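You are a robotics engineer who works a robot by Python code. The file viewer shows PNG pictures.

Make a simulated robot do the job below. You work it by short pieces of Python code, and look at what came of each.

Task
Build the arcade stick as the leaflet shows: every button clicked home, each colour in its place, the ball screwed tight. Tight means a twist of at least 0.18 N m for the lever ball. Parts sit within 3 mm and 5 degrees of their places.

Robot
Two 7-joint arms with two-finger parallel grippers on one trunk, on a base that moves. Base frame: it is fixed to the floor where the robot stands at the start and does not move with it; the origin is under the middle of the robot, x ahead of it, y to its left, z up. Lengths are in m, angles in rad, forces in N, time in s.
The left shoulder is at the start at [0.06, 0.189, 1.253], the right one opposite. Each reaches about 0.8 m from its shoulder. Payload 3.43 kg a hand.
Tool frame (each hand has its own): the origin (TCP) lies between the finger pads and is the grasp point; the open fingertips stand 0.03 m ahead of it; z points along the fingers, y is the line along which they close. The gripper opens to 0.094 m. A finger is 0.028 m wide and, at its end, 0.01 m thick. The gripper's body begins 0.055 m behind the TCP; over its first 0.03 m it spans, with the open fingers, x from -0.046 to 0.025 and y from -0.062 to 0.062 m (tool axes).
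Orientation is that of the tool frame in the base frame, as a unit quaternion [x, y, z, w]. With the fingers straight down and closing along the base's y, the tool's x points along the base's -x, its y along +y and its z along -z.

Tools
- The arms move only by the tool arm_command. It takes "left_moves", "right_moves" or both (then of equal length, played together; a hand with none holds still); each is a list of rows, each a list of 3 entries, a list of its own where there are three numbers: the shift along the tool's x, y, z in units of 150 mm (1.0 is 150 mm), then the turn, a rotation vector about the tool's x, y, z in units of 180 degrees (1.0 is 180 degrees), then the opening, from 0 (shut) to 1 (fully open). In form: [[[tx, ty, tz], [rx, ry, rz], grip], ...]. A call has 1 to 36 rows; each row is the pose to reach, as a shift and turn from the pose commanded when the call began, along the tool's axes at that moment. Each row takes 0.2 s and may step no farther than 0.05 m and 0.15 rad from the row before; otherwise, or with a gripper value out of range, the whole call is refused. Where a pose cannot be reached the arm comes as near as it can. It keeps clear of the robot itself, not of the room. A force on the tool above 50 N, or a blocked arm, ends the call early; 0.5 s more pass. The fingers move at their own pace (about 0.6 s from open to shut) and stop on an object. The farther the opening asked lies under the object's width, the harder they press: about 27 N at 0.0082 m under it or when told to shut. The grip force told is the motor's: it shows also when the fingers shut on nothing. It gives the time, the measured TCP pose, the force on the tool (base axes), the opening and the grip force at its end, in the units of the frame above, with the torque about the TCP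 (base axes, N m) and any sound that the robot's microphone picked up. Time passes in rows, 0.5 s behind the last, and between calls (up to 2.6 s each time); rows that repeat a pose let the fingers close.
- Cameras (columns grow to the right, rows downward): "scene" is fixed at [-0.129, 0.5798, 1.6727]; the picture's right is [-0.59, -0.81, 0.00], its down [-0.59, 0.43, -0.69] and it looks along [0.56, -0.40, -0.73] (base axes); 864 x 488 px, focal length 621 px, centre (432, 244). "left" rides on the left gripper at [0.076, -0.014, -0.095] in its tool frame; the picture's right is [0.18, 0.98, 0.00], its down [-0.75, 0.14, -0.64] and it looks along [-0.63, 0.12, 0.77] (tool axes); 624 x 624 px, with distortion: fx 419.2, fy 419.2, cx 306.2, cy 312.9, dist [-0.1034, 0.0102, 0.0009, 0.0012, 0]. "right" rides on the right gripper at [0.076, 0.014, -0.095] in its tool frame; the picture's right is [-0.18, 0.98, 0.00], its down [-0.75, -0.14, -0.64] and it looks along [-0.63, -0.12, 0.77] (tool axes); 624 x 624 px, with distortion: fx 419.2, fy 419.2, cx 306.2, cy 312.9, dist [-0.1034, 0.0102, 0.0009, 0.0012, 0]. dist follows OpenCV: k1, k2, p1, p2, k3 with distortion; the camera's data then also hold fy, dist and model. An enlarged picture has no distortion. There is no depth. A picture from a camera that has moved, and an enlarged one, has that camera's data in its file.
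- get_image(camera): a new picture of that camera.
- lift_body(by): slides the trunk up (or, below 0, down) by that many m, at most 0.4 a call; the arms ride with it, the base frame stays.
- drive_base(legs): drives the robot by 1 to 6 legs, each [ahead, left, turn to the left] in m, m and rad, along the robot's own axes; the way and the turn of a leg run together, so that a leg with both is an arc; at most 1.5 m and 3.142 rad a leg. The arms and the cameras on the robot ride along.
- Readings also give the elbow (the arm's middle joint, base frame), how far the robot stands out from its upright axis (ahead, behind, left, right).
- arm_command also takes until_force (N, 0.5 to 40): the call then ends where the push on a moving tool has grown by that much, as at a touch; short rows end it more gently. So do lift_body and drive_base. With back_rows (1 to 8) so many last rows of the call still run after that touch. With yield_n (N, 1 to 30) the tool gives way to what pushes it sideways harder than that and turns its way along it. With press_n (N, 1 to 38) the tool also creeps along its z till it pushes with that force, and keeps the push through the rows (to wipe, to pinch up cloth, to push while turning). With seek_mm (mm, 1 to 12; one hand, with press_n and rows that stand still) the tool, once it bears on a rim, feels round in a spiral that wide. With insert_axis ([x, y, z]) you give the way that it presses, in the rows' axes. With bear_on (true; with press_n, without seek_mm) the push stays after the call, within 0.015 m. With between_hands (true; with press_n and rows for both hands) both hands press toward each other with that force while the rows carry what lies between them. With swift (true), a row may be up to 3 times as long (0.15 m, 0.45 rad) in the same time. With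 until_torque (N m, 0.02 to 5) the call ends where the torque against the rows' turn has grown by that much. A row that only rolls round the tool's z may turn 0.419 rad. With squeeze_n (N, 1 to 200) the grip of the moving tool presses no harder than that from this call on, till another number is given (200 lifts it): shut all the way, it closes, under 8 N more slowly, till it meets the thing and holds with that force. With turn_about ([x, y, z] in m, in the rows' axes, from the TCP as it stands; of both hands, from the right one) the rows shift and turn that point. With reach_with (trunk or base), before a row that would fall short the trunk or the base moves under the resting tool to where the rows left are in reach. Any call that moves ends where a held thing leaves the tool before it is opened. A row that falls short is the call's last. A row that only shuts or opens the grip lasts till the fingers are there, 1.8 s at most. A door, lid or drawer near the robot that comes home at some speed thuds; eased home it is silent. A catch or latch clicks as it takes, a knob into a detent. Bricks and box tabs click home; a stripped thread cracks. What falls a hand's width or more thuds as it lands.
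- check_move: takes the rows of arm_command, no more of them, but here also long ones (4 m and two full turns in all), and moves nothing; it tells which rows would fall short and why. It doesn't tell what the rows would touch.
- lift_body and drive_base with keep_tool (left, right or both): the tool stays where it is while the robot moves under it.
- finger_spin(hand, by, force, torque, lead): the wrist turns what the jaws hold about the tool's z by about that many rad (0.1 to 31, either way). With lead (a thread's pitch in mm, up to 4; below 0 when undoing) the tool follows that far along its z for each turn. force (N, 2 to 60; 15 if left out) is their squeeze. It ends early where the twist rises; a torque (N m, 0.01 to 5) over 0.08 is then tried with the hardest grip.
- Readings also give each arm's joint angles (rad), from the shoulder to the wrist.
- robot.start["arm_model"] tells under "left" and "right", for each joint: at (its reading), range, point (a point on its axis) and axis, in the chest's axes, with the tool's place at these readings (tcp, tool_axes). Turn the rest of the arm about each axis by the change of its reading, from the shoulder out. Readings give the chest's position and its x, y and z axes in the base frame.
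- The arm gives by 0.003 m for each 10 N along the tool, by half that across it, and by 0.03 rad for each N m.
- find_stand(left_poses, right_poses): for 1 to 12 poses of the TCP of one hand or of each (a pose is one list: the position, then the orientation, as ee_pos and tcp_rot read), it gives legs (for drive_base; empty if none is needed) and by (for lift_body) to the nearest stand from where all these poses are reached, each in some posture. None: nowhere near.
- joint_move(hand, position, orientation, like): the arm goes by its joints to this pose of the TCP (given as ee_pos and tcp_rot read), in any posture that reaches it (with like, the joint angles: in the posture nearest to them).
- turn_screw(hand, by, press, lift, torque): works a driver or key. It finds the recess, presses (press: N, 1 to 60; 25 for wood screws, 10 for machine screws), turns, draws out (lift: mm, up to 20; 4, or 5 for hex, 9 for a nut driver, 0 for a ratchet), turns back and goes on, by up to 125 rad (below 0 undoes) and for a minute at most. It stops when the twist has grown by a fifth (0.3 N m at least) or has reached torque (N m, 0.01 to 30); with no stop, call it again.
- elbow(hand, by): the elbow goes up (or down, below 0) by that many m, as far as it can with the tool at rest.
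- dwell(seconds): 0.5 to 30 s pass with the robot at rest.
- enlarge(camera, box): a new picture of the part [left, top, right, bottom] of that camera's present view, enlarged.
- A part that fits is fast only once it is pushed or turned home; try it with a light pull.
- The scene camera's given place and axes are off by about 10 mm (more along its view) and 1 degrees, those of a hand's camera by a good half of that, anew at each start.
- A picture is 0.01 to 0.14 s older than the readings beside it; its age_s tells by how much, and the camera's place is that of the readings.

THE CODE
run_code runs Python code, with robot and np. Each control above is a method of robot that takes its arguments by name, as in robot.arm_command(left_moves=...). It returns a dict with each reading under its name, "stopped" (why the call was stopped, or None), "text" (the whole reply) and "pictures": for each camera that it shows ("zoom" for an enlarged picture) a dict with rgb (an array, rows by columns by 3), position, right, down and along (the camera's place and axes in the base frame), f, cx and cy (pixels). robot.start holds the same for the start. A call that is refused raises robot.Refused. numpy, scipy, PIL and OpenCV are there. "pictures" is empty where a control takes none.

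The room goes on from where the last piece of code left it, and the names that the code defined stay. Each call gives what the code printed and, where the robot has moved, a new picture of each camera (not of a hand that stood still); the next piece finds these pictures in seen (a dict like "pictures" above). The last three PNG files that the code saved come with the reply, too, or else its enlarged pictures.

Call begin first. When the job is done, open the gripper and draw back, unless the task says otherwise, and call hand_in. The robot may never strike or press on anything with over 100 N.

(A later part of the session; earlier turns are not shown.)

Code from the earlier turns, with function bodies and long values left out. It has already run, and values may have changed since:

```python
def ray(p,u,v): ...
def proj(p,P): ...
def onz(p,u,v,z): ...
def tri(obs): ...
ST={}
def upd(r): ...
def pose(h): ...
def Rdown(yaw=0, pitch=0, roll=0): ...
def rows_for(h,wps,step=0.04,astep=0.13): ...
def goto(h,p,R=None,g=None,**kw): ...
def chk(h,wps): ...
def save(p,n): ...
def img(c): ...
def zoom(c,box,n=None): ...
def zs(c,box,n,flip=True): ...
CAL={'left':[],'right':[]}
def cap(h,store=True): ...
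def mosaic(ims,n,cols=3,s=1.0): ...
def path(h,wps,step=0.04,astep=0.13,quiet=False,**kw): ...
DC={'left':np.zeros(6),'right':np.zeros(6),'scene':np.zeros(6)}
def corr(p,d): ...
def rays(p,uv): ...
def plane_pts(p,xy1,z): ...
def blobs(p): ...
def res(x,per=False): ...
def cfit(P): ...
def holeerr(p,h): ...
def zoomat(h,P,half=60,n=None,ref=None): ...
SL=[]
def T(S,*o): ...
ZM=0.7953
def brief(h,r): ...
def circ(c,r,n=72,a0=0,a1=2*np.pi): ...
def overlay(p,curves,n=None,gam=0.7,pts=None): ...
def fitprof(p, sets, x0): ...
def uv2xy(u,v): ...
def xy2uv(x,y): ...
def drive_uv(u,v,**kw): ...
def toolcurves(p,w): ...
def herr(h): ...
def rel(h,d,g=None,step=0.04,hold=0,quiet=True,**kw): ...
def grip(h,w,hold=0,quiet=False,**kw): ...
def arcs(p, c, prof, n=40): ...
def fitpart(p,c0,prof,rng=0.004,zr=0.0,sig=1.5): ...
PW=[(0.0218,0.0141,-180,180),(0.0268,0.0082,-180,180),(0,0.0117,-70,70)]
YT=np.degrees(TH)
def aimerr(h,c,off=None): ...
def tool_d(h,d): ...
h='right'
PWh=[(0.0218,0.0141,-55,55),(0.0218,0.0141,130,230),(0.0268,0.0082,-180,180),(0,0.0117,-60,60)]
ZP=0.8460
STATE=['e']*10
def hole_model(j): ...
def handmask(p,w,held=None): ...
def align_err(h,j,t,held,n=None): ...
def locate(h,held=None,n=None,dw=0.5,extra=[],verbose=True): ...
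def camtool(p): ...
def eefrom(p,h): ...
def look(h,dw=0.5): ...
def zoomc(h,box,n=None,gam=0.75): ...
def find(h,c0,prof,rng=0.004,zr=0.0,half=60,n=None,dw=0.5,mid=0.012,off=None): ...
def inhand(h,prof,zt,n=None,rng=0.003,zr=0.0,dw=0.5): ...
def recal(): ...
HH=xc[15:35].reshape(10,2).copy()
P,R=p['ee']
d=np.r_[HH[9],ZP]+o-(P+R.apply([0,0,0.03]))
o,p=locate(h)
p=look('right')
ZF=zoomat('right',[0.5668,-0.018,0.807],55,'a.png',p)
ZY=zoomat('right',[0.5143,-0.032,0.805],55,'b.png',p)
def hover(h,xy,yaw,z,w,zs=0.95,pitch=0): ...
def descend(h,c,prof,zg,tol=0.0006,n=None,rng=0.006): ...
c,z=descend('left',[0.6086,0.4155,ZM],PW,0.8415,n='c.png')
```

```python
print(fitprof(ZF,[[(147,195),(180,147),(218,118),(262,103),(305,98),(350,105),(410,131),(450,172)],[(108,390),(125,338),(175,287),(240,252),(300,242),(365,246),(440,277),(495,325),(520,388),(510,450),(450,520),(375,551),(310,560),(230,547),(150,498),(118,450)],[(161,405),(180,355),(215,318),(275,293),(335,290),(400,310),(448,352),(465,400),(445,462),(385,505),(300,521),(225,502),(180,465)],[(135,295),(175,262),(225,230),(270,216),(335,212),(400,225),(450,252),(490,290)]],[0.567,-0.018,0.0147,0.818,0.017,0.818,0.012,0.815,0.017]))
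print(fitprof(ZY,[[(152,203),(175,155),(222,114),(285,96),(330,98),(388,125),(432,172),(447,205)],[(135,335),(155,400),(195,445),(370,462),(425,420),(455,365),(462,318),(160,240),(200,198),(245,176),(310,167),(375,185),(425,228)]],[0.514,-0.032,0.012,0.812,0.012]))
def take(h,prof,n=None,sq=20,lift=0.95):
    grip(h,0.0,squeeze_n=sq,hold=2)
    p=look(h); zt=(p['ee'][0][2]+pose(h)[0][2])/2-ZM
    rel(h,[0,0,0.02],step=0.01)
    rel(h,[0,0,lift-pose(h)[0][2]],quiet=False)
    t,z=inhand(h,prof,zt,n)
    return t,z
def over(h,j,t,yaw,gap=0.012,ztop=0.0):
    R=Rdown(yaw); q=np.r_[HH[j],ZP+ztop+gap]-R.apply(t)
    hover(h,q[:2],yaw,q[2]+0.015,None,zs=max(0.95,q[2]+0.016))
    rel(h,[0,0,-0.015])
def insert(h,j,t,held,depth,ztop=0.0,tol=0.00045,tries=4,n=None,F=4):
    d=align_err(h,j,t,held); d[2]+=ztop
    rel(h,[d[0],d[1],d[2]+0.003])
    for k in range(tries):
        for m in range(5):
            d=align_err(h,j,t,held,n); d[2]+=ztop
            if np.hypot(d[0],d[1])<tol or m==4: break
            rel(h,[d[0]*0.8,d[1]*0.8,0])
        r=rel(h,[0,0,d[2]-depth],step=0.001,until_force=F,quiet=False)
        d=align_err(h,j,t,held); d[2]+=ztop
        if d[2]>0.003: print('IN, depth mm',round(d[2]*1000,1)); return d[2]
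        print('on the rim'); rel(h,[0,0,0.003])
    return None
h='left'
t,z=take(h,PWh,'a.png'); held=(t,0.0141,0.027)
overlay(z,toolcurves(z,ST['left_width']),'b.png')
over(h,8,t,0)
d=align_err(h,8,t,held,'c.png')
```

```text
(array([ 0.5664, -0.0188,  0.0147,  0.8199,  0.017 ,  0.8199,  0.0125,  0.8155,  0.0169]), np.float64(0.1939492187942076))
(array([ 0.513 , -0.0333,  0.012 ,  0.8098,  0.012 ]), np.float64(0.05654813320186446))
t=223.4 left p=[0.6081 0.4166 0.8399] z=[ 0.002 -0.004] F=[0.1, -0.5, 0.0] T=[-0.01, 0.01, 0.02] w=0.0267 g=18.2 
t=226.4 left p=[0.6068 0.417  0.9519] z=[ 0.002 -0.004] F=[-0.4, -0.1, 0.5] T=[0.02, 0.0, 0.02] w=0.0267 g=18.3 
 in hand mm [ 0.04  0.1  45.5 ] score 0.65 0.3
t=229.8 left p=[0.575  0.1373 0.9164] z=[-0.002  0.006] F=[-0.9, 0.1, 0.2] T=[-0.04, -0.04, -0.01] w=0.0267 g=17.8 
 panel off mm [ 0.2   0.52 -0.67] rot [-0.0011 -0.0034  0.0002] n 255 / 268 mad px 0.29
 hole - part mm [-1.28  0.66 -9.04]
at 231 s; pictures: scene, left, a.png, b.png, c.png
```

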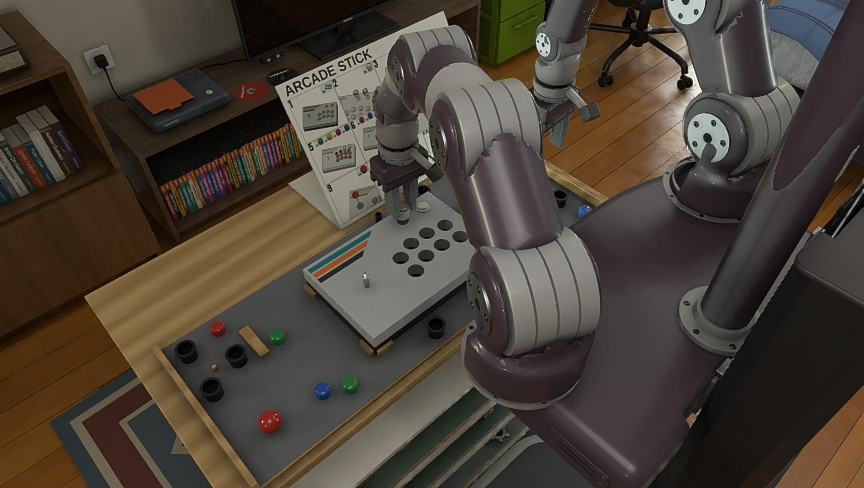

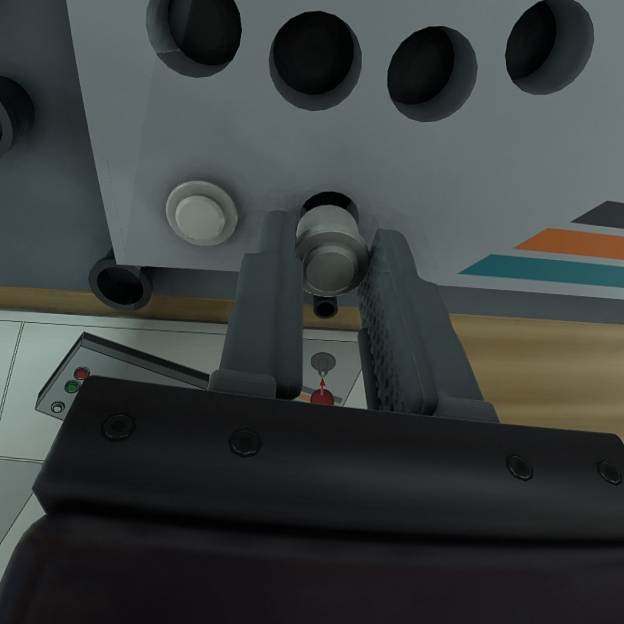

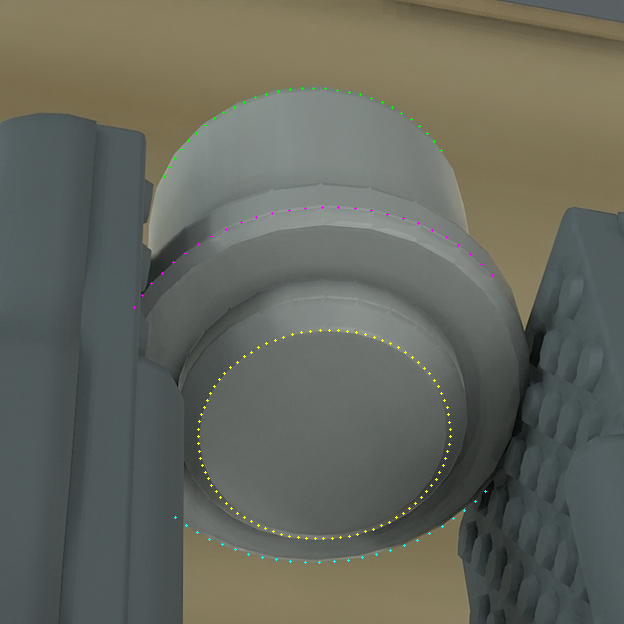

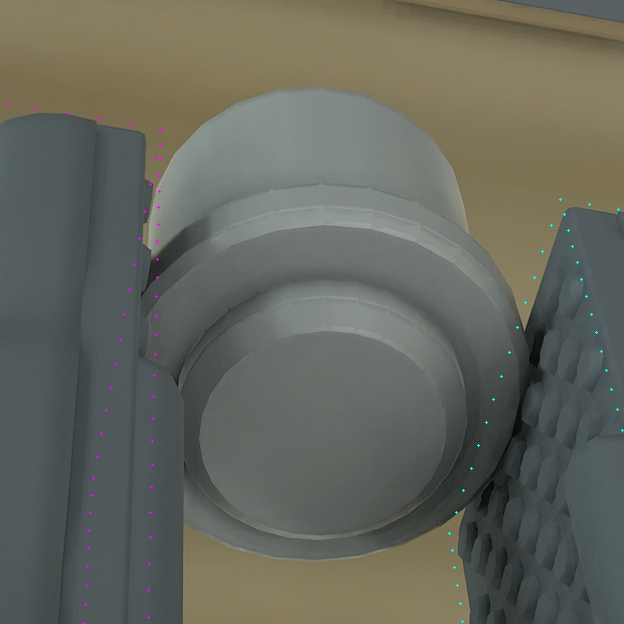

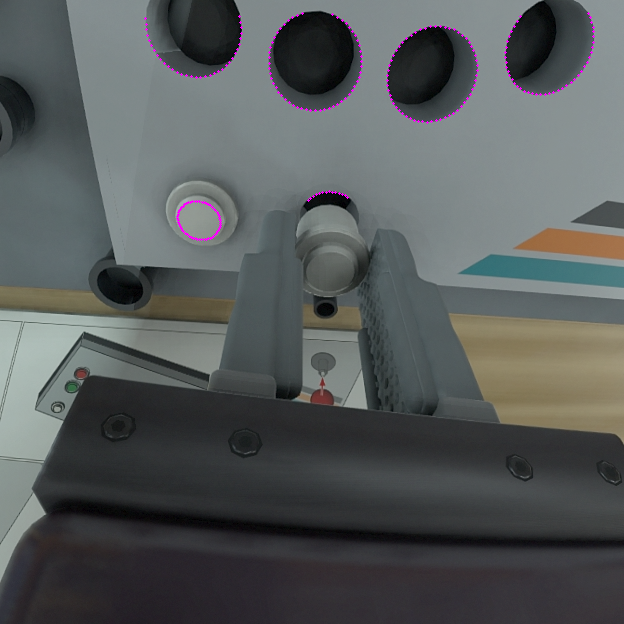

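```python
STATE[9]='x'
def press(h,j,ztop,w=0.0,F=18,start=0.012):
    # ztop: expected home height of the pressed face above the panel
    rel(h,[0,0,ZP+0.03+ztop+start-pose(h)[0][2]])
    grip(h,w,quiet=True)
    o,p=locate(h); P,R=p['ee']; d=np.r_[HH[j],ZP]+o-(P+R.apply([0,0,0.03])); print(' tip to hole',(d*1000).round(1))
    if np.hypot(d[0],d[1])>0.0008: rel(h,[d[0],d[1],0])
    r=rel(h,[0,0,d[2]+ztop-0.012],step=0.0015,until_force=F,quiet=False)
    o,p=locate(h,verbose=False); P,R=p['ee']; print(' tip above panel mm',round((P[2]-0.03-ZP-o[2])*1000,2),'reading',round((pose(h)[0][2]-0.03-ZP)*1000,2),ST[h+'_ft_force'])
    return r
dep=insert(h,8,t,held,0.0135)
if dep:
    grip(h,0.038,hold=1); STATE[8]='x'
    press(h,8,0.008)
    rel(h,[0,0,0.02]); rel(h,[-0.03,0,0.0],g=0.7)
    zoomat(h,np.r_[(HH[8]+HH[9])/2,ZP],110,'a.png',look(h))
```

```text
panel off mm [ 0.32  0.52 -0.91] rot [0.0002 0.0006 0.0005] n 208 / 208 mad px 0.2
 hole - part mm [-1.16  0.66 -9.38]
 panel off mm [-0.68 -0.41 -0.81] rot [ 0.0011 -0.0009  0.0013] n 209 / 210 mad px 0.2
 hole - part mm [ 0.31 -0.41 -2.79]
 panel off mm [-0.74 -0.41 -0.75] rot [ 0.0006 -0.0003  0.0013] n 210 / 210 mad px 0.2
 hole - part mm [ 0.25 -0.41 -2.72]
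 panel off mm [-0.74 -0.41 -0.78] rot [ 0.001  -0.0002  0.0015] n 210 / 210 mad px 0.2
 hole - part mm [ 0.25 -0.41 -2.77]
 panel off mm [-0.74 -0.41 -0.85] rot [ 0.0009 -0.0004  0.0014] n 209 / 210 mad px 0.2
 hole - part mm [ 0.26 -0.42 -2.73]
 panel off mm [-0.53  0.96 -0.07] rot [-0.0005 -0.0011  0.0023] n 206 / 206 mad px 0.2
 hole - part mm [-0.75  0.3  -3.31]
t=239.7 left p=[0.5754 0.138  0.8776] z=[-0.002  0.006] F=[-1.1, 0.3, -0.2] T=[0.02, 0.0, 0.01] w=0.0267 g=18.3 
 panel off mm [-0.2  -0.06  0.57] rot [-0.0017 -0.0057  0.0026] n 191 / 191 mad px 0.2
 hole - part mm [-0.91  0.24 14.32]
IN, depth mm 14.3
t=240.7 left p=[0.5755 0.1352 0.8778] z=[-0.002  0.006] F=[0.3, -0.4, -0.3] T=[-0.03, 0.0, 0.0] w=0.0374 g=0.2 
 panel off mm [-0.41  0.55 -0.87] rot [ 0.0013 -0.0012  0.0013] n 206 / 206 mad px 0.2
 tip to hole [ -0.5   0.4 -19.8]
t=246.9 left p=[0.5764 0.137  0.8851] z=[0.002 0.006] F=[1.4, -0.1, 2.2] T=[-0.03, -0.04, 0.01] w=0.0 g=21.6 STOP:stopped in row 14 (left hand): the force on the tool changed by as much as was asked; the commanded pose now lies on the row's line, as far along as t
   >> heard: snap
 tip above panel mm 8.73 reading 8.3 [1.2, -1.3, 2.6]
at 249 s; pictures: scene, left, a.png
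```

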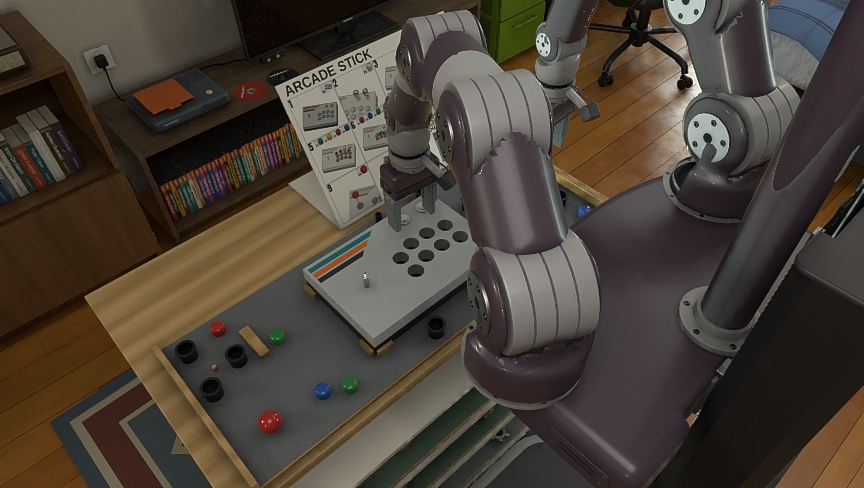

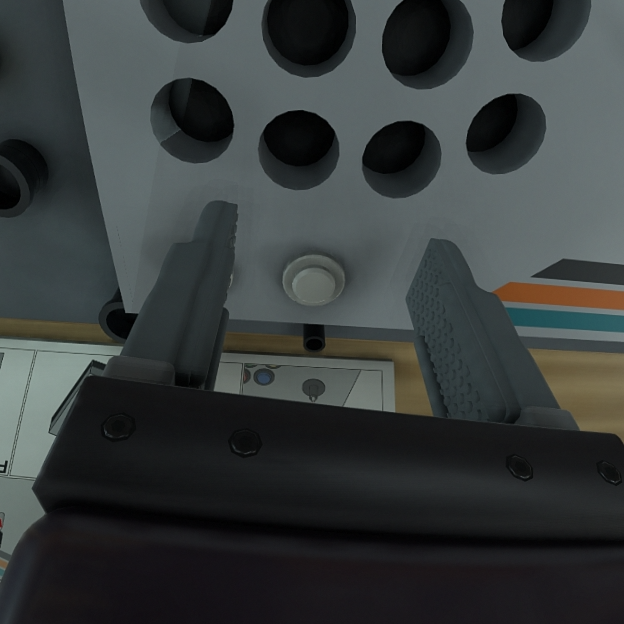

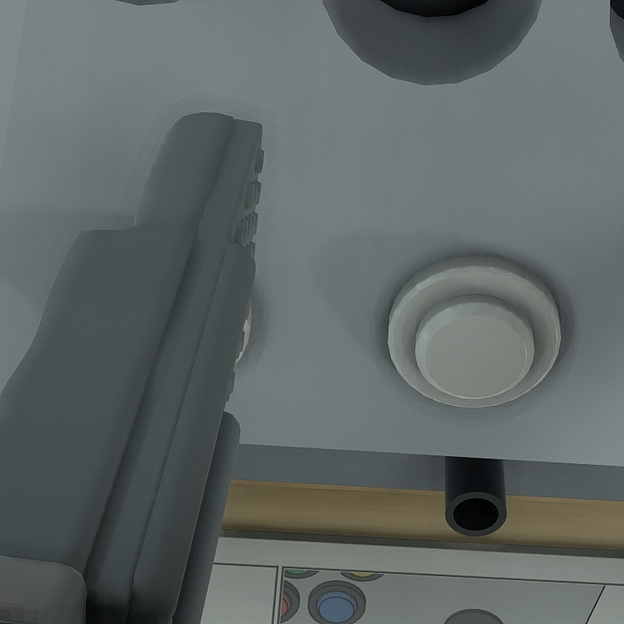

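```python
HFL=0.004;HRI=0.0125;HRO=0.017
PH=[(0.0246,0.0125,-180,180),(0.0246,0.017,-180,180),(0,0.0147,-60,60)]
PHh=[(0.0246,0.0125,-180,180),(0.0246,0.017,-55,55),(0.0246,0.017,135,225),(0,0.0147,-55,55)]
CL=[corr(c_,DC['left']) for c_ in CAL['left']]
print('C',T(SL,(0,429,283),(3,624+0,0))[0] if False else onz(SL[0],429,283,0.82))
hover('left',[0.3595,0.2216],YT,0.888,0.050)
c,z=descend('left',[0.3595,0.2216,ZM],PH,0.8435,n='a.png')
```

```text
C [0.5677 0.5769 0.82  ]
t=251.9 left p=[0.3595 0.2218 0.8864] z=[ 0.    -0.002] F=[0.8, 0.4, 0.4] T=[0.01, 0.0, 0.01] w=0.05 g=0.1 
 found [0.3584 0.2204 0.7953] score 0.77 0.25 tool err mm [1.13 0.01] z cam/read 0.8866 0.8874
 found [0.3583 0.2209 0.7953] score 0.61 0.26 tool err mm [ 1.14 -1.04] z cam/read 0.8575 0.8597
 found [0.3563 0.2201 0.7953] score 0.59 0.27 tool err mm [-0.11 -0.71] z cam/read 0.8437 0.8445
 found [0.3589 0.2201 0.7953] score 0.75 0.25 tool err mm [-1.16  0.88] z cam/read 0.8441 0.8449
 found [0.3579 0.2213 0.7953] score 0.8 0.27 tool err mm [-0.19 -0.1 ] z cam/read 0.8433 0.8431
at 257 s; pictures: scene, left, a.png
```

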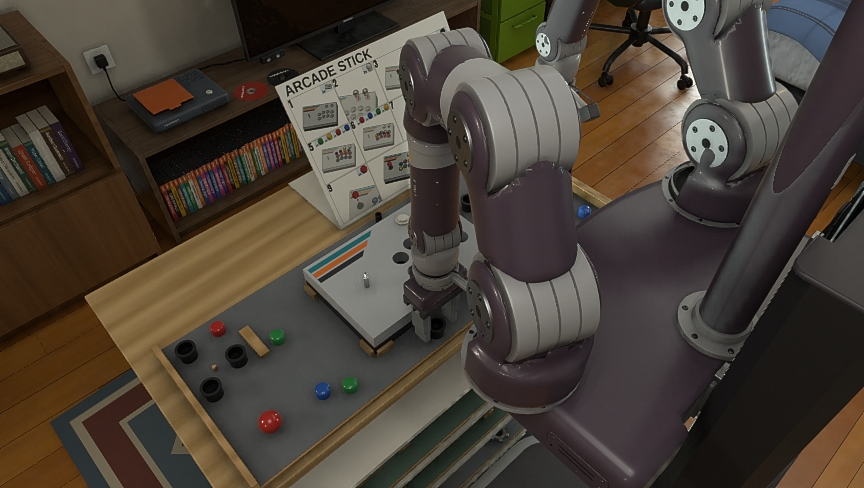

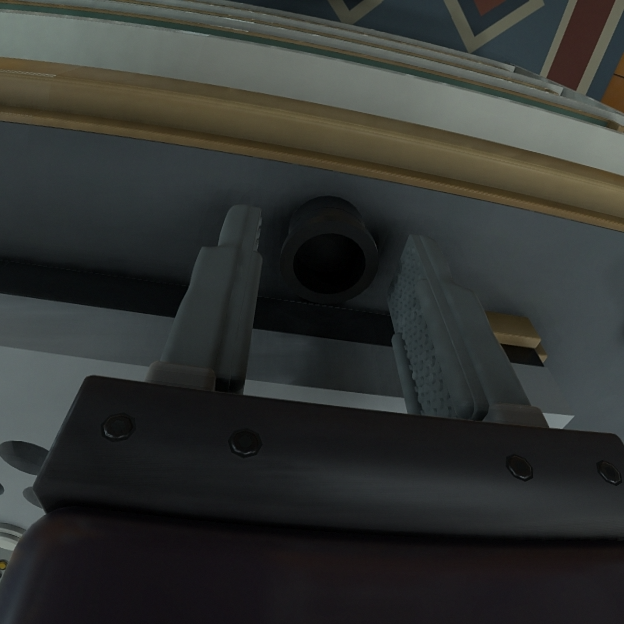

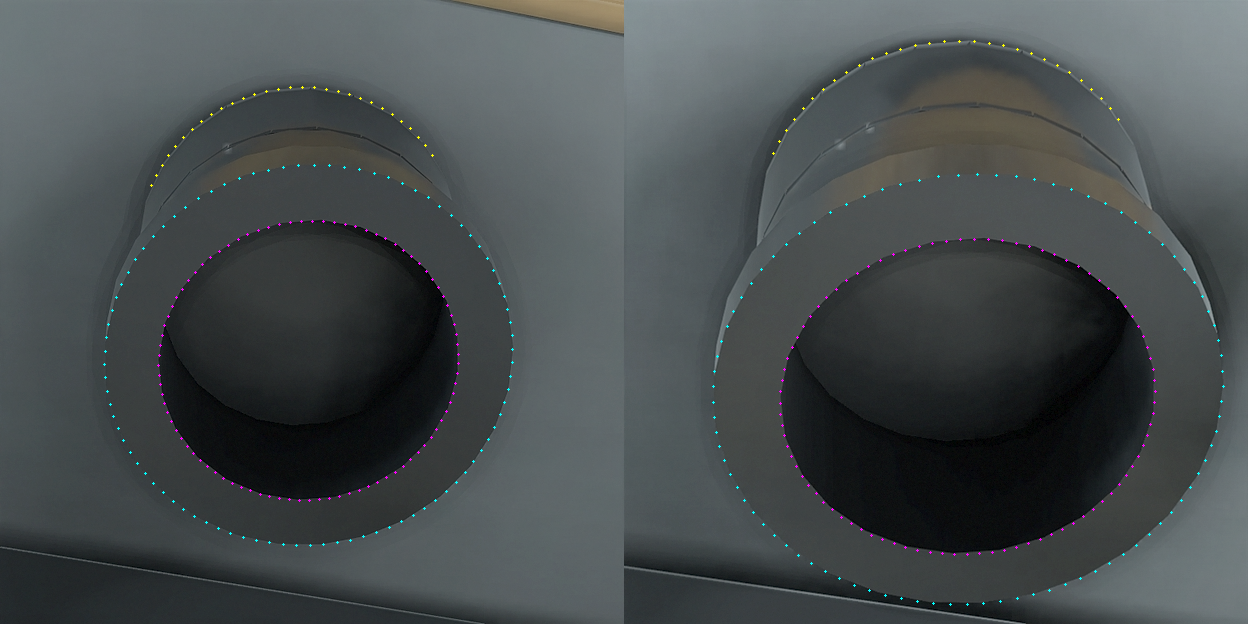

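```python
def insert(h,j,t,held,depth,ztop=0.0,tol=0.0006,tries=4,n=None,F=4):
    d=align_err(h,j,t,held); d[2]+=ztop
    rel(h,[d[0],d[1],d[2]+0.003])
    for k in range(tries):
        for m in range(4):
            d=align_err(h,j,t,held,n); d[2]+=ztop
            if np.hypot(d[0],d[1])<tol or m==3: break
            rel(h,[d[0]*0.7,d[1]*0.7,0])
        r=rel(h,[0,0,d[2]-depth],step=0.001,until_force=F,quiet=False)
        d=align_err(h,j,t,held); d[2]+=ztop
        if d[2]>0.003: print('IN, depth mm',round(d[2]*1000,1)); return d[2]
        print('on the rim'); rel(h,[0,0,0.003])
    return None
def align_err(h,j,t,held,n=None):
    o,p=locate(h,held,n,verbose=False); P,R=p['ee']
    d=np.r_[HH[j],ZP]+o-(P+R.apply(t)); print(' hole - part mm',(d*1000).round(2),'off',(o*1000).round(1))
    return d
t,z=take(h,PHh,'a.png'); held=(t,0.017,0.025)
over(h,3,t,0)
dep=insert(h,3,t,held,0.0115,n='b.png')
```

```text
t=258.7 left p=[0.3599 0.2218 0.8434] z=[ 0.    -0.004] F=[-0.7, -0.1, 1.3] T=[-0.02, 0.01, -0.01] w=0.0328 g=16.9 
t=261.0 left p=[0.3589 0.2214 0.9489] z=[ 0.    -0.002] F=[-0.3, 0.8, 0.0] T=[0.0, 0.0, 0.0] w=0.0328 g=15.7 
 in hand mm [ 0.12 -0.19 48.38] score 0.76 0.25
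t=263.3 left p=[0.517  0.0796 0.9212] z=[-0.     0.004] F=[0.0, 0.4, -0.6] T=[-0.01, 0.03, -0.01] w=0.0328 g=16.5 
 hole - part mm [ -0.57   3.2  -11.07] off [-0.1 -0.2  1.3]
 hole - part mm [ 0.17 -0.82 -3.65] off [-0.  -0.1 -0.6]
 hole - part mm [-0.07 -0.64 -3.2 ] off [-0.2 -0.1 -0.7]
 hole - part mm [-0.09 -0.65 -3.2 ] off [-0.2 -0.1 -0.7]
 hole - part mm [-0.08 -0.65 -3.17] off [-0.2 -0.1 -0.6]
t=271.4 left p=[0.5162 0.0807 0.8835] z=[-0.002  0.004] F=[0.0, 0.2, -0.5] T=[-0.01, -0.02, 0.0] w=0.0328 g=16.3 
 hole - part mm [ 0.22 -0.04 11.94] off [-0.3 -0.3  0.1]
IN, depth mm 11.9
at 272 s; pictures: scene, left, a.png, b.png
```

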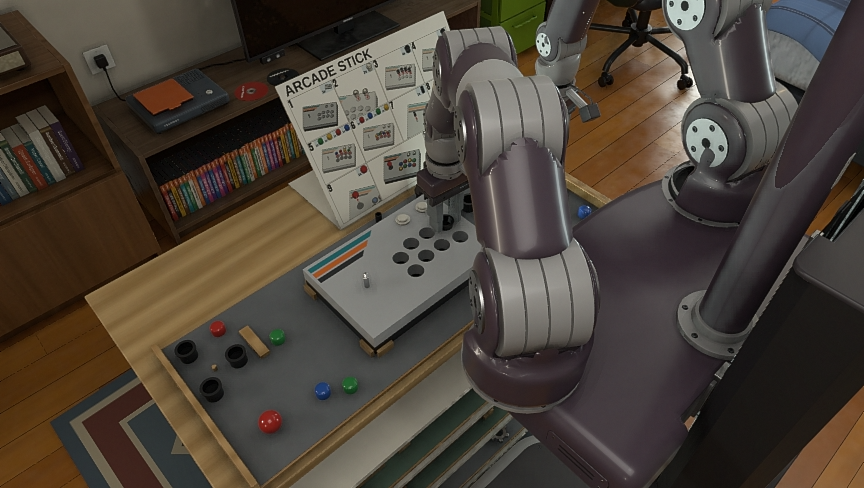

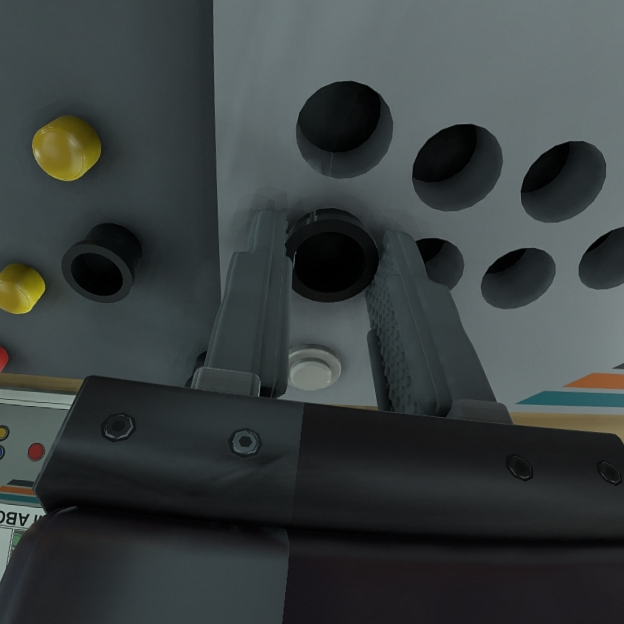

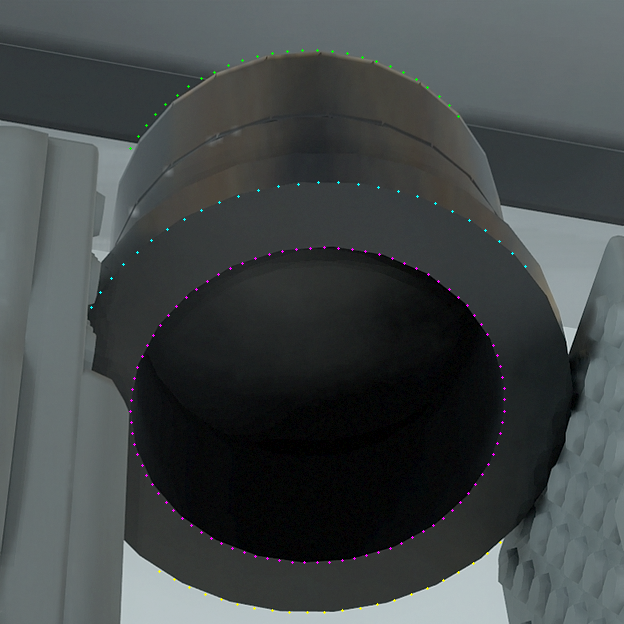

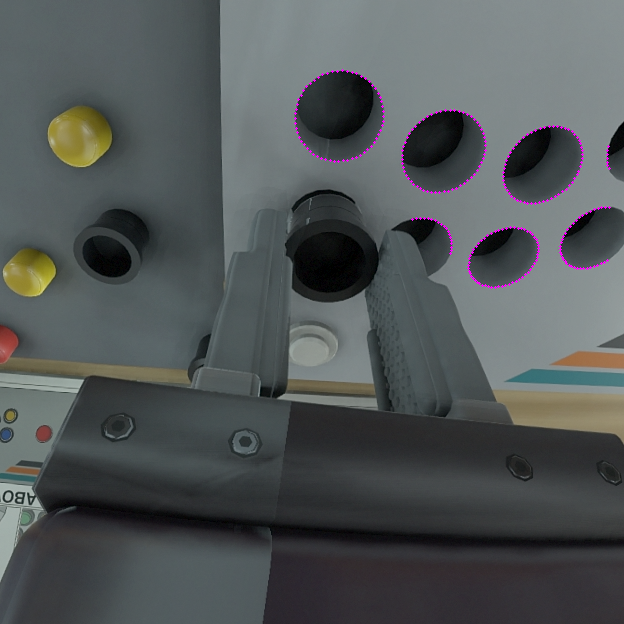

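```python
grip(h,0.044,hold=1); STATE[3]='x'
press(h,3,0.004,w=0.008,start=0.018)
rel(h,[0,0,0.02]); rel(h,[-0.02,0,0.0],g=0.55)
def verify(h,j,prof,zexp,n=None):
    o,p=locate(h,verbose=False)
    c0=np.r_[HH[j],ZP+zexp]+o
    z=zoomat(h,c0,55,None,p); c,s,m=fitpart(z,c0,prof,0.0005,0.004); z['ov']=overlay(z,arcs(z,c,prof),n)
    print(' hole',j,'top above panel mm',round((c[2]-ZP-o[2])*1000,1),'xy',((c-c0)[:2]*1000).round(1),'score',s,m); return z
VH=[(0,0.0125,-180,180),(0,0.017,90,270)]
z=verify(h,3,VH,0.004,'a.png')
```

```text
t=272.7 left p=[0.5159 0.082  0.8817] z=[-0.002  0.004] F=[0.2, -2.1, 0.0] T=[0.01, 0.01, 0.04] w=0.0438 g=0.0 
 panel off mm [-0.19 -0.35 -0.26] rot [ 0.0007 -0.0012  0.0006] n 324 / 324 mad px 0.2
 tip to hole [  0.5  -0.5 -23.3]
t=279.5 left p=[0.516  0.0813 0.8811] z=[-0.002  0.004] F=[1.2, 0.2, 2.2] T=[0.01, -0.05, -0.01] w=0.0086 g=0.0 STOP:stopped in row 19 (left hand): the force on the tool changed by as much as was asked; the commanded pose now lies on the row's line, as far along as t
   >> heard: snap
 tip above panel mm 4.61 reading 5.1 [1.3, 0.0, 2.2]
 hole 3 top above panel mm 3.5 xy [0.4 0.4] score 0.89 0.29
at 282 s; pictures: scene, left, a.png
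```

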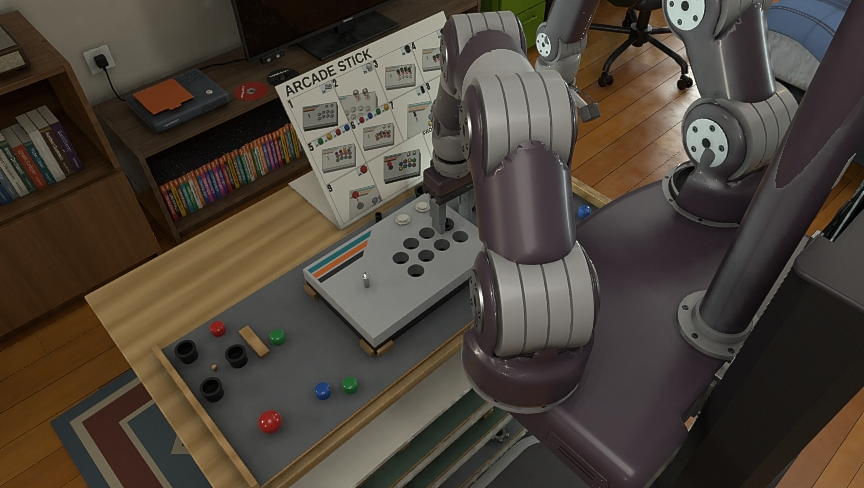

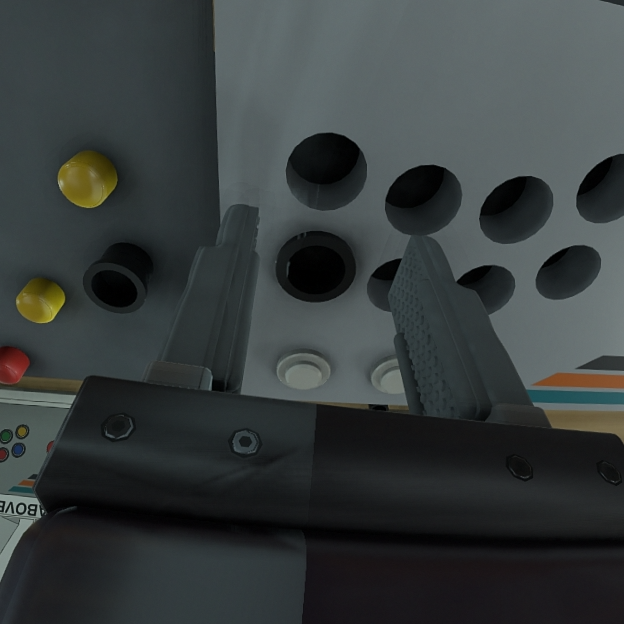

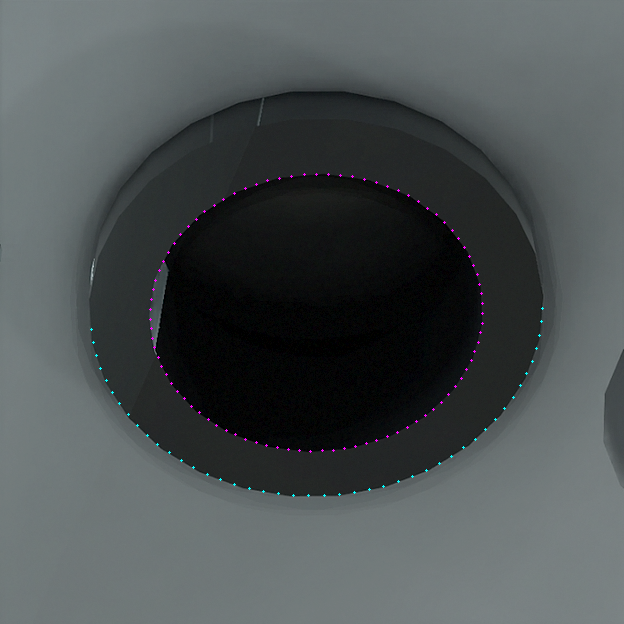

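```python
def hole_model(j):
    c=np.r_[HH[j],ZP]; s=STATE[j]
    if s=='e': return [(c,0.015 if j<8 else 0.012)]
    if s=='h': return [(c+[0,0,HFL],HRI),(c+[0,0,HFL],HRO,'far'),(c,HRO,'near')]
    if s=='c': return [(c+[0,0,HFL],HRO,'far'),(c,HRO,'near')]
    return []
STATE[3]='h'
def do_housing(h,xy,yaw,j,yawin=0,c=None):
    ims=[]
    if c is None:
        hover(h,xy,yaw,0.888,0.048)
        c,z=descend(h,[*xy,ZM],PH,0.8435); ims.append(z['ov'])
    t,z=take(h,PHh); held=(t,0.017,0.025); ims.append(z['ov'])
    mosaic(list(ims),'a.png',s=0.6)
    assert 0.031<ST[h+'_width']<0.035 and np.hypot(t[0],t[1])<0.0025
    over(h,j,t,yawin)
    dep=insert(h,j,t,held,0.0115)
    assert dep and dep>0.007
    grip(h,0.044,hold=1,quiet=True); STATE[j]='x'
    r=press(h,j,0.004,w=0.008,start=0.018)
    rel(h,[0,0,0.02]); rel(h,[-0.02,0,0.0],g=0.55)
    z=verify(h,j,VH,0.004); ims.append(z['ov']); mosaic(ims,'a.png',s=0.6)
    assert 'snap' in r['text']
    STATE[j]='h'
do_housing('left',[0.511,0.5163],YT,2)
```

```text
t=286.1 left p=[0.5096 0.5166 0.8847] z=[ 0.002 -0.002] F=[0.7, -0.2, -0.4] T=[0.0, -0.01, 0.0] w=0.0482 g=0.1 
 found [0.5111 0.516  0.7953] score 0.77 0.25 tool err mm [-0.89 -0.83] z cam/read 0.8857 0.8852
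 found [0.511  0.5167 0.7953] score 0.8 0.24 tool err mm [-0.33  0.68] z cam/read 0.8586 0.8601
 found [0.5107 0.5152 0.7953] score 0.73 0.24 tool err mm [-0.13  0.35] z cam/read 0.8429 0.8444
t=290.9 left p=[0.5109 0.5163 0.8444] z=[ 0.004 -0.01 ] F=[0.7, 0.5, 0.1] T=[0.03, 0.02, -0.01] w=0.033 g=16.3 
t=293.3 left p=[0.5109 0.5166 0.9485] z=[ 0.005 -0.01 ] F=[0.0, -0.4, -0.3] T=[-0.04, -0.01, 0.0] w=0.033 g=16.5 
 in hand mm [-1.13  0.29 49.09] score 0.74 0.23
t=297.1 left p=[0.5179 0.1211 0.9228] z=[0.004 0.006] F=[0.7, 0.0, -0.1] T=[0.02, 0.01, 0.01] w=0.033 g=16.2 
 hole - part mm [  0.02   0.22 -11.81] off [0.1 0.8 0.6]
 hole - part mm [-0.13 -0.6  -2.89] off [-0.7 -0.3  0.3]
 hole - part mm [ 0.2   0.34 -2.42] off [ 0.2 -0.6  0.2]
t=303.6 left p=[0.5176 0.1204 0.885 ] z=[0.006 0.008] F=[1.4, 1.4, -0.6] T=[0.05, -0.06, 0.02] w=0.033 g=15.9 
 hole - part mm [-0.1   0.17 10.78] off [-1.4 -0.4 -0.1]
IN, depth mm 10.8
 panel off mm [ 0.58  2.27 -0.59] rot [0.0012 0.0013 0.0006] n 457 / 458 mad px 0.2
 tip to hole [  2.2   0.1 -21.7]
t=312.7 left p=[0.5203 0.1205 0.8807] z=[-0.     0.006] F=[2.0, 0.5, 0.5] T=[-0.03, -0.02, 0.04] w=0.0079 g=0.1 STOP:stopped in row 18 (left hand): the force on the tool changed by as much as was asked; the commanded pose now lies on the row's line, as far along as t
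   >> heard: snap
 tip above panel mm 4.89 reading 5.9 [0.9, -1.4, 1.4]
 hole 2 top above panel mm 4.2 xy [0.  0.2] score 0.89 0.3
at 315 s; pictures: scene, left, a.png
```

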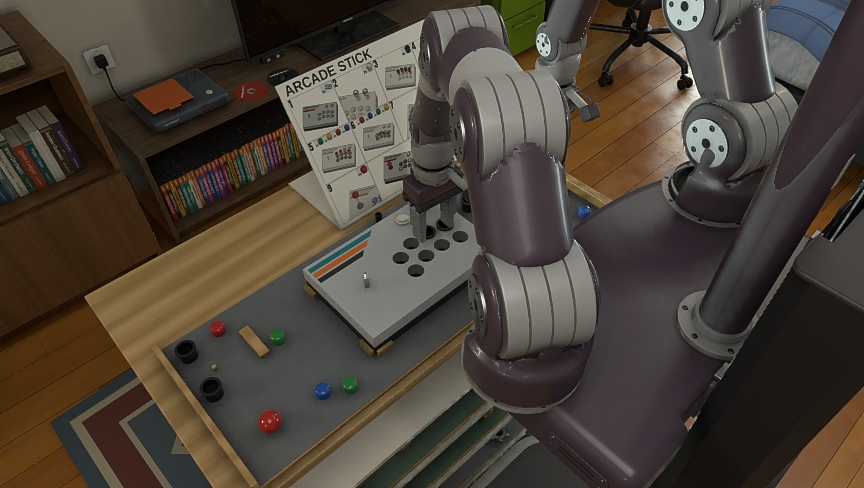

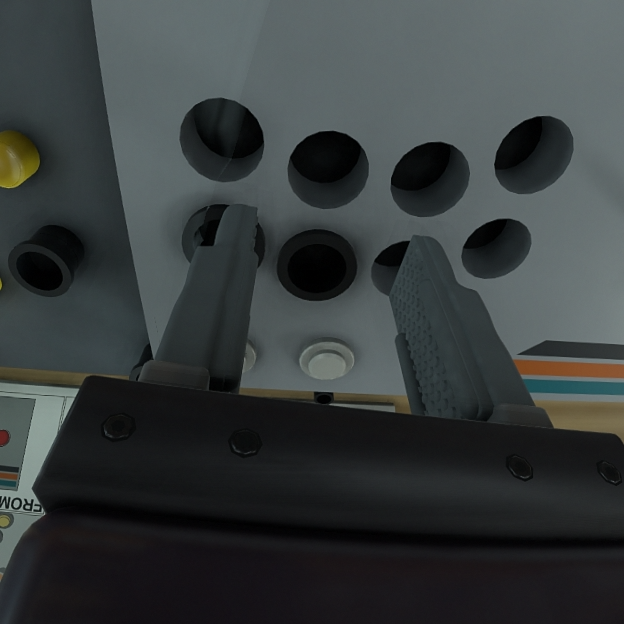

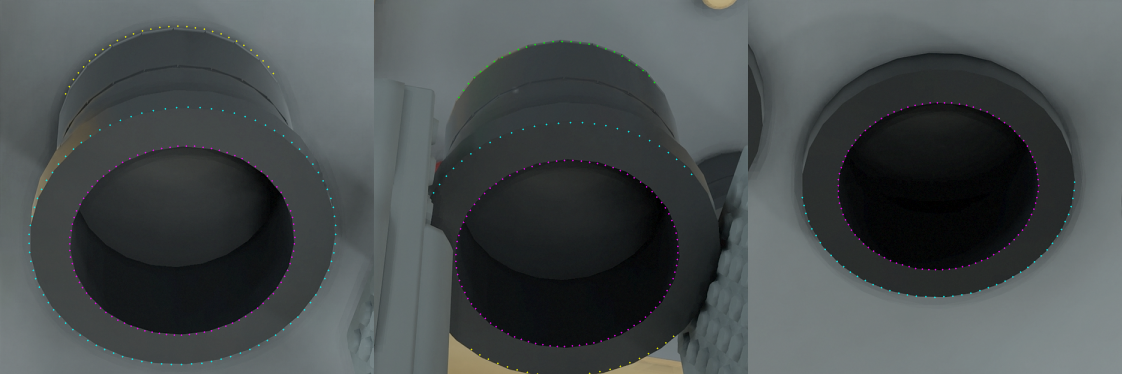

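```python
do_housing('left',[0.4777,0.5745],YT+90,1)
```

```text
t=319.5 left p=[0.4776 0.575  0.8872] z=[0. 0.] F=[0.1, 0.1, -0.3] T=[0.0, -0.03, 0.0] w=0.0482 g=0.2 
 found [0.4766 0.5744 0.7953] score 0.79 0.28 tool err mm [1.18 1.68] z cam/read 0.8862 0.8873
 found [0.4758 0.5748 0.7953] score 0.78 0.26 tool err mm [-0.63  0.41] z cam/read 0.8595 0.8589
 found [0.4763 0.5752 0.7953] score 0.82 0.25 tool err mm [-0.04 -0.57] z cam/read 0.8434 0.844
t=324.5 left p=[0.4755 0.5746 0.8442] z=[-0.003 -0.003] F=[0.5, -0.8, 0.7] T=[-0.01, -0.02, -0.02] w=0.0324 g=16.1 
t=326.9 left p=[0.4748 0.5739 0.9491] z=[-0.003 -0.   ] F=[-0.5, -0.6, -0.1] T=[-0.03, 0.02, 0.04] w=0.0324 g=16.4 
 in hand mm [-0.44 -0.09 47.99] score 0.82 0.26
t=331.1 left p=[0.5163 0.1604 0.9224] z=[ 0.004 -0.006] F=[0.3, 0.1, -0.1] T=[0.01, 0.02, -0.01] w=0.0324 g=15.9 
 hole - part mm [ -1.67  -0.41 -12.84] off [1.  0.6 0.3]
 hole - part mm [ 0.41 -0.02 -3.11] off [ 0.5  0.4 -1.1]
t=336.8 left p=[0.5158 0.1604 0.8834] z=[ 0.006 -0.002] F=[0.6, 0.9, -0.3] T=[0.0, -0.03, 0.02] w=0.0324 g=16.6 
 hole - part mm [-0.08  0.37 11.68] off [ 0.1  0.2 -0.5]
IN, depth mm 11.7
 panel off mm [ 0.17 -0.35 -0.84] rot [0.0009 0.0015 0.0007] n 533 / 534 mad px 0.2
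 tip to hole [  0.7  -0.3 -20.6]
t=344.7 left p=[0.5163 0.1601 0.882 ] z=[0. 0.] F=[0.9, 1.1, 1.6] T=[0.03, -0.01, -0.02] w=0.0093 g=0.0 STOP:stopped in row 18 (left hand): the force on the tool changed by as much as was asked; the commanded pose now lies on the row's line, as far along as t
   >> heard: snap
 tip above panel mm 4.78 reading 6.0 [1.1, 0.6, 0.7]
 hole 1 top above panel mm 4.0 xy [0.1 0.2] score 0.89 0.3
at 347 s; pictures: scene, left, a.png
```

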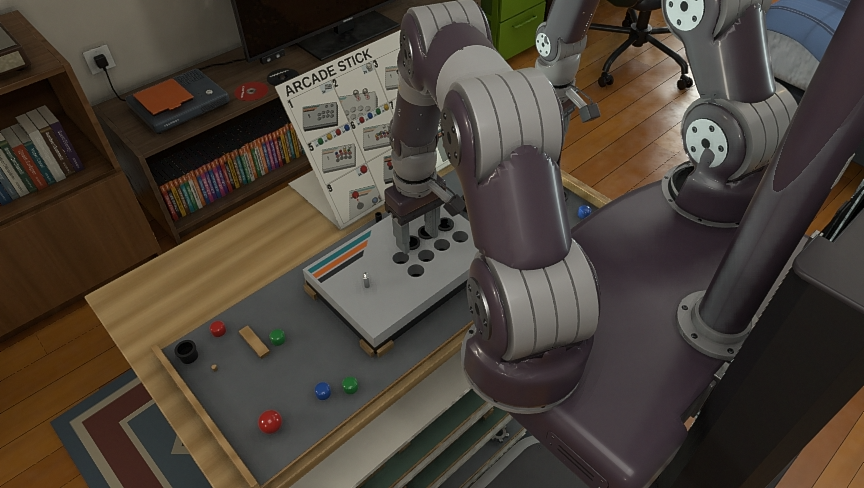

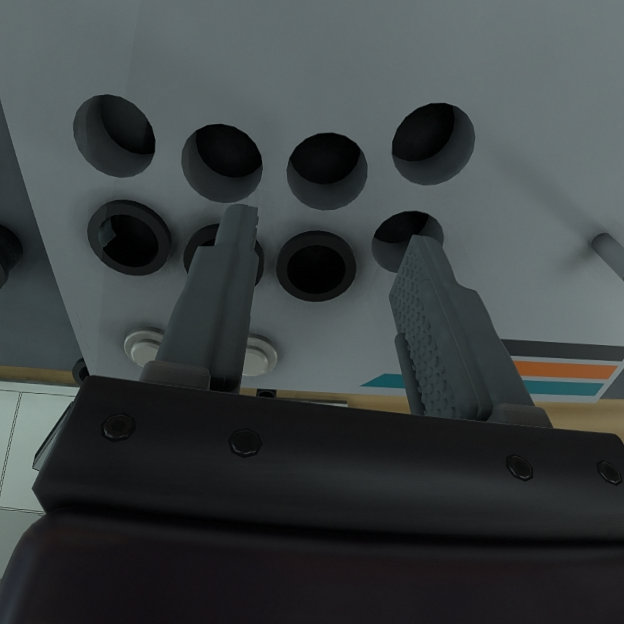

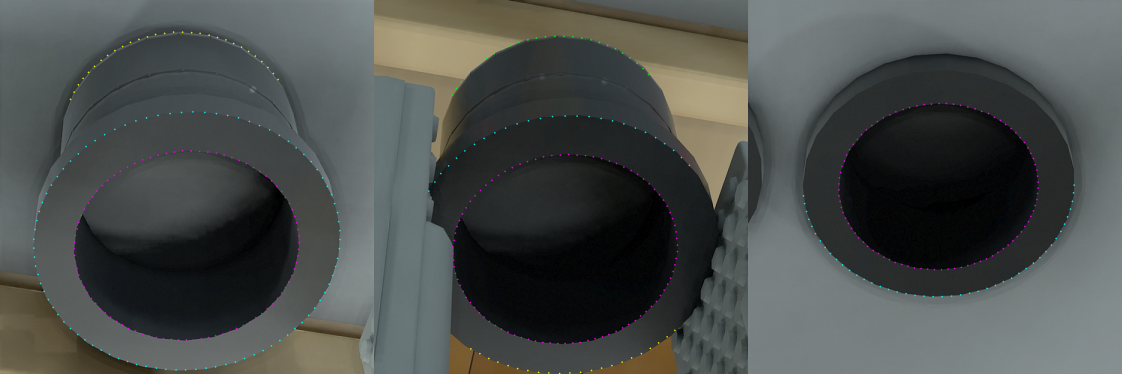

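```python
print(ST['chest position'])
R=Rdown(YT+90)
chk('left',[([0.50,0.16,0.95],Rdown(0)),([0.5677,0.5769,0.95],R),([0.5677,0.5769,0.8435],R)])
chk('left',[([0.50,0.16,0.95],Rdown(0)),([0.589,0.518,0.95],R),([0.589,0.518,0.835],R)])
```

```text
[0.0629, 0.1032, 1.2177]
every row is in reach
every row is in reach
at 347 s; pictures: scene
```

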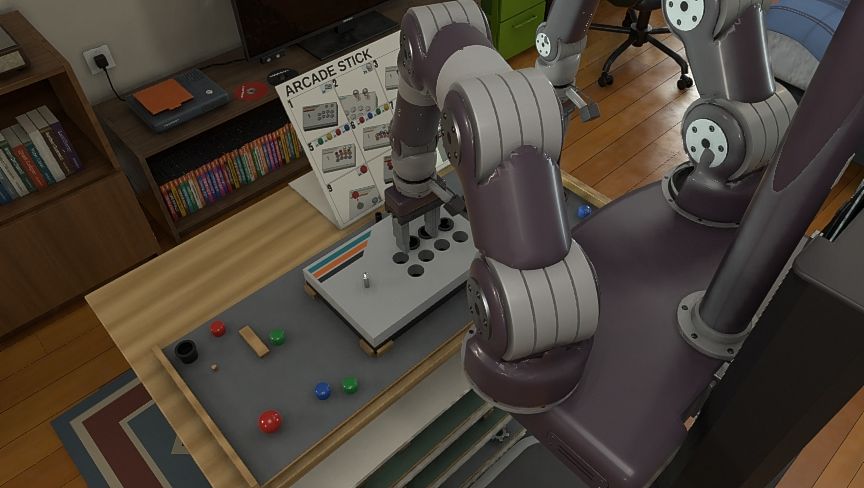

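```python
do_housing('left',[0.5677,0.5769],YT+90,0)
```

```text
t=351.7 left p=[0.5667 0.578  0.8863] z=[0.003 0.   ] F=[0.2, 0.5, 0.3] T=[-0.01, -0.04, 0.01] w=0.0481 g=0.0 
 found [0.5681 0.5795 0.7953] score 0.79 0.27 tool err mm [-1.89 -2.51] z cam/read 0.886 0.8864
 found [0.5687 0.5785 0.7953] score 0.74 0.26 tool err mm [ 1.92 -0.68] z cam/read 0.8574 0.8581
 found [0.5689 0.5795 0.7953] score 0.8 0.25 tool err mm [-0.69 -0.2 ] z cam/read 0.8444 0.844
t=357.0 left p=[0.568  0.5793 0.8446] z=[ 0.007 -0.007] F=[0.6, 0.4, 2.0] T=[0.01, 0.01, -0.02] w=0.0329 g=16.5 
t=359.5 left p=[0.5697 0.5781 0.9502] z=[ 0.006 -0.008] F=[-0.3, 0.5, -0.3] T=[0.01, 0.0, 0.03] w=0.0329 g=15.8 
 in hand mm [-0.91  0.01 48.84] score 0.84 0.27
t=363.3 left p=[0.4985 0.1942 0.9208] z=[-0.002  0.01 ] F=[-0.6, 0.6, 0.2] T=[-0.01, -0.02, 0.0] w=0.0329 g=15.4 
 hole - part mm [ 0.3   1.26 -9.96] off [-0.1  0.3 -0.6]
 hole - part mm [-0.49  0.35 -3.45] off [ 0.3 -0.1  0.7]
 hole - part mm [-0.66  0.3  -3.23] off [ 0.1 -0.2  0.9]
 hole - part mm [ 0.01 -0.49 -3.36] off [-0.   0.2 -0.3]
t=370.4 left p=[0.4968 0.1959 0.885 ] z=[-0.002  0.012] F=[-0.6, 0.1, -0.3] T=[0.03, 0.0, -0.03] w=0.0329 g=15.6 
 hole - part mm [ 0.15 -0.25 11.09] off [1.  0.5 0.1]
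IN, depth mm 11.1
 panel off mm [-0.49  0.46 -0.83] rot [0.0008 0.0033 0.0001] n 511 / 511 mad px 0.2
 tip to hole [  1.2  -0.9 -21.4]
t=379.0 left p=[0.499  0.1959 0.8811] z=[-0.002  0.006] F=[0.6, 1.8, 1.6] T=[0.01, -0.06, 0.03] w=0.0081 g=0.1 STOP:stopped in row 17 (left hand): the force on the tool changed by as much as was asked; the commanded pose now lies on the row's line, as far along as t
   >> heard: snap
 tip above panel mm 4.85 reading 5.1 [0.9, 1.1, 0.4]
 hole 0 top above panel mm 4.0 xy [0.1 0.2] score 0.89 0.29
at 382 s; pictures: scene, left, a.png
```

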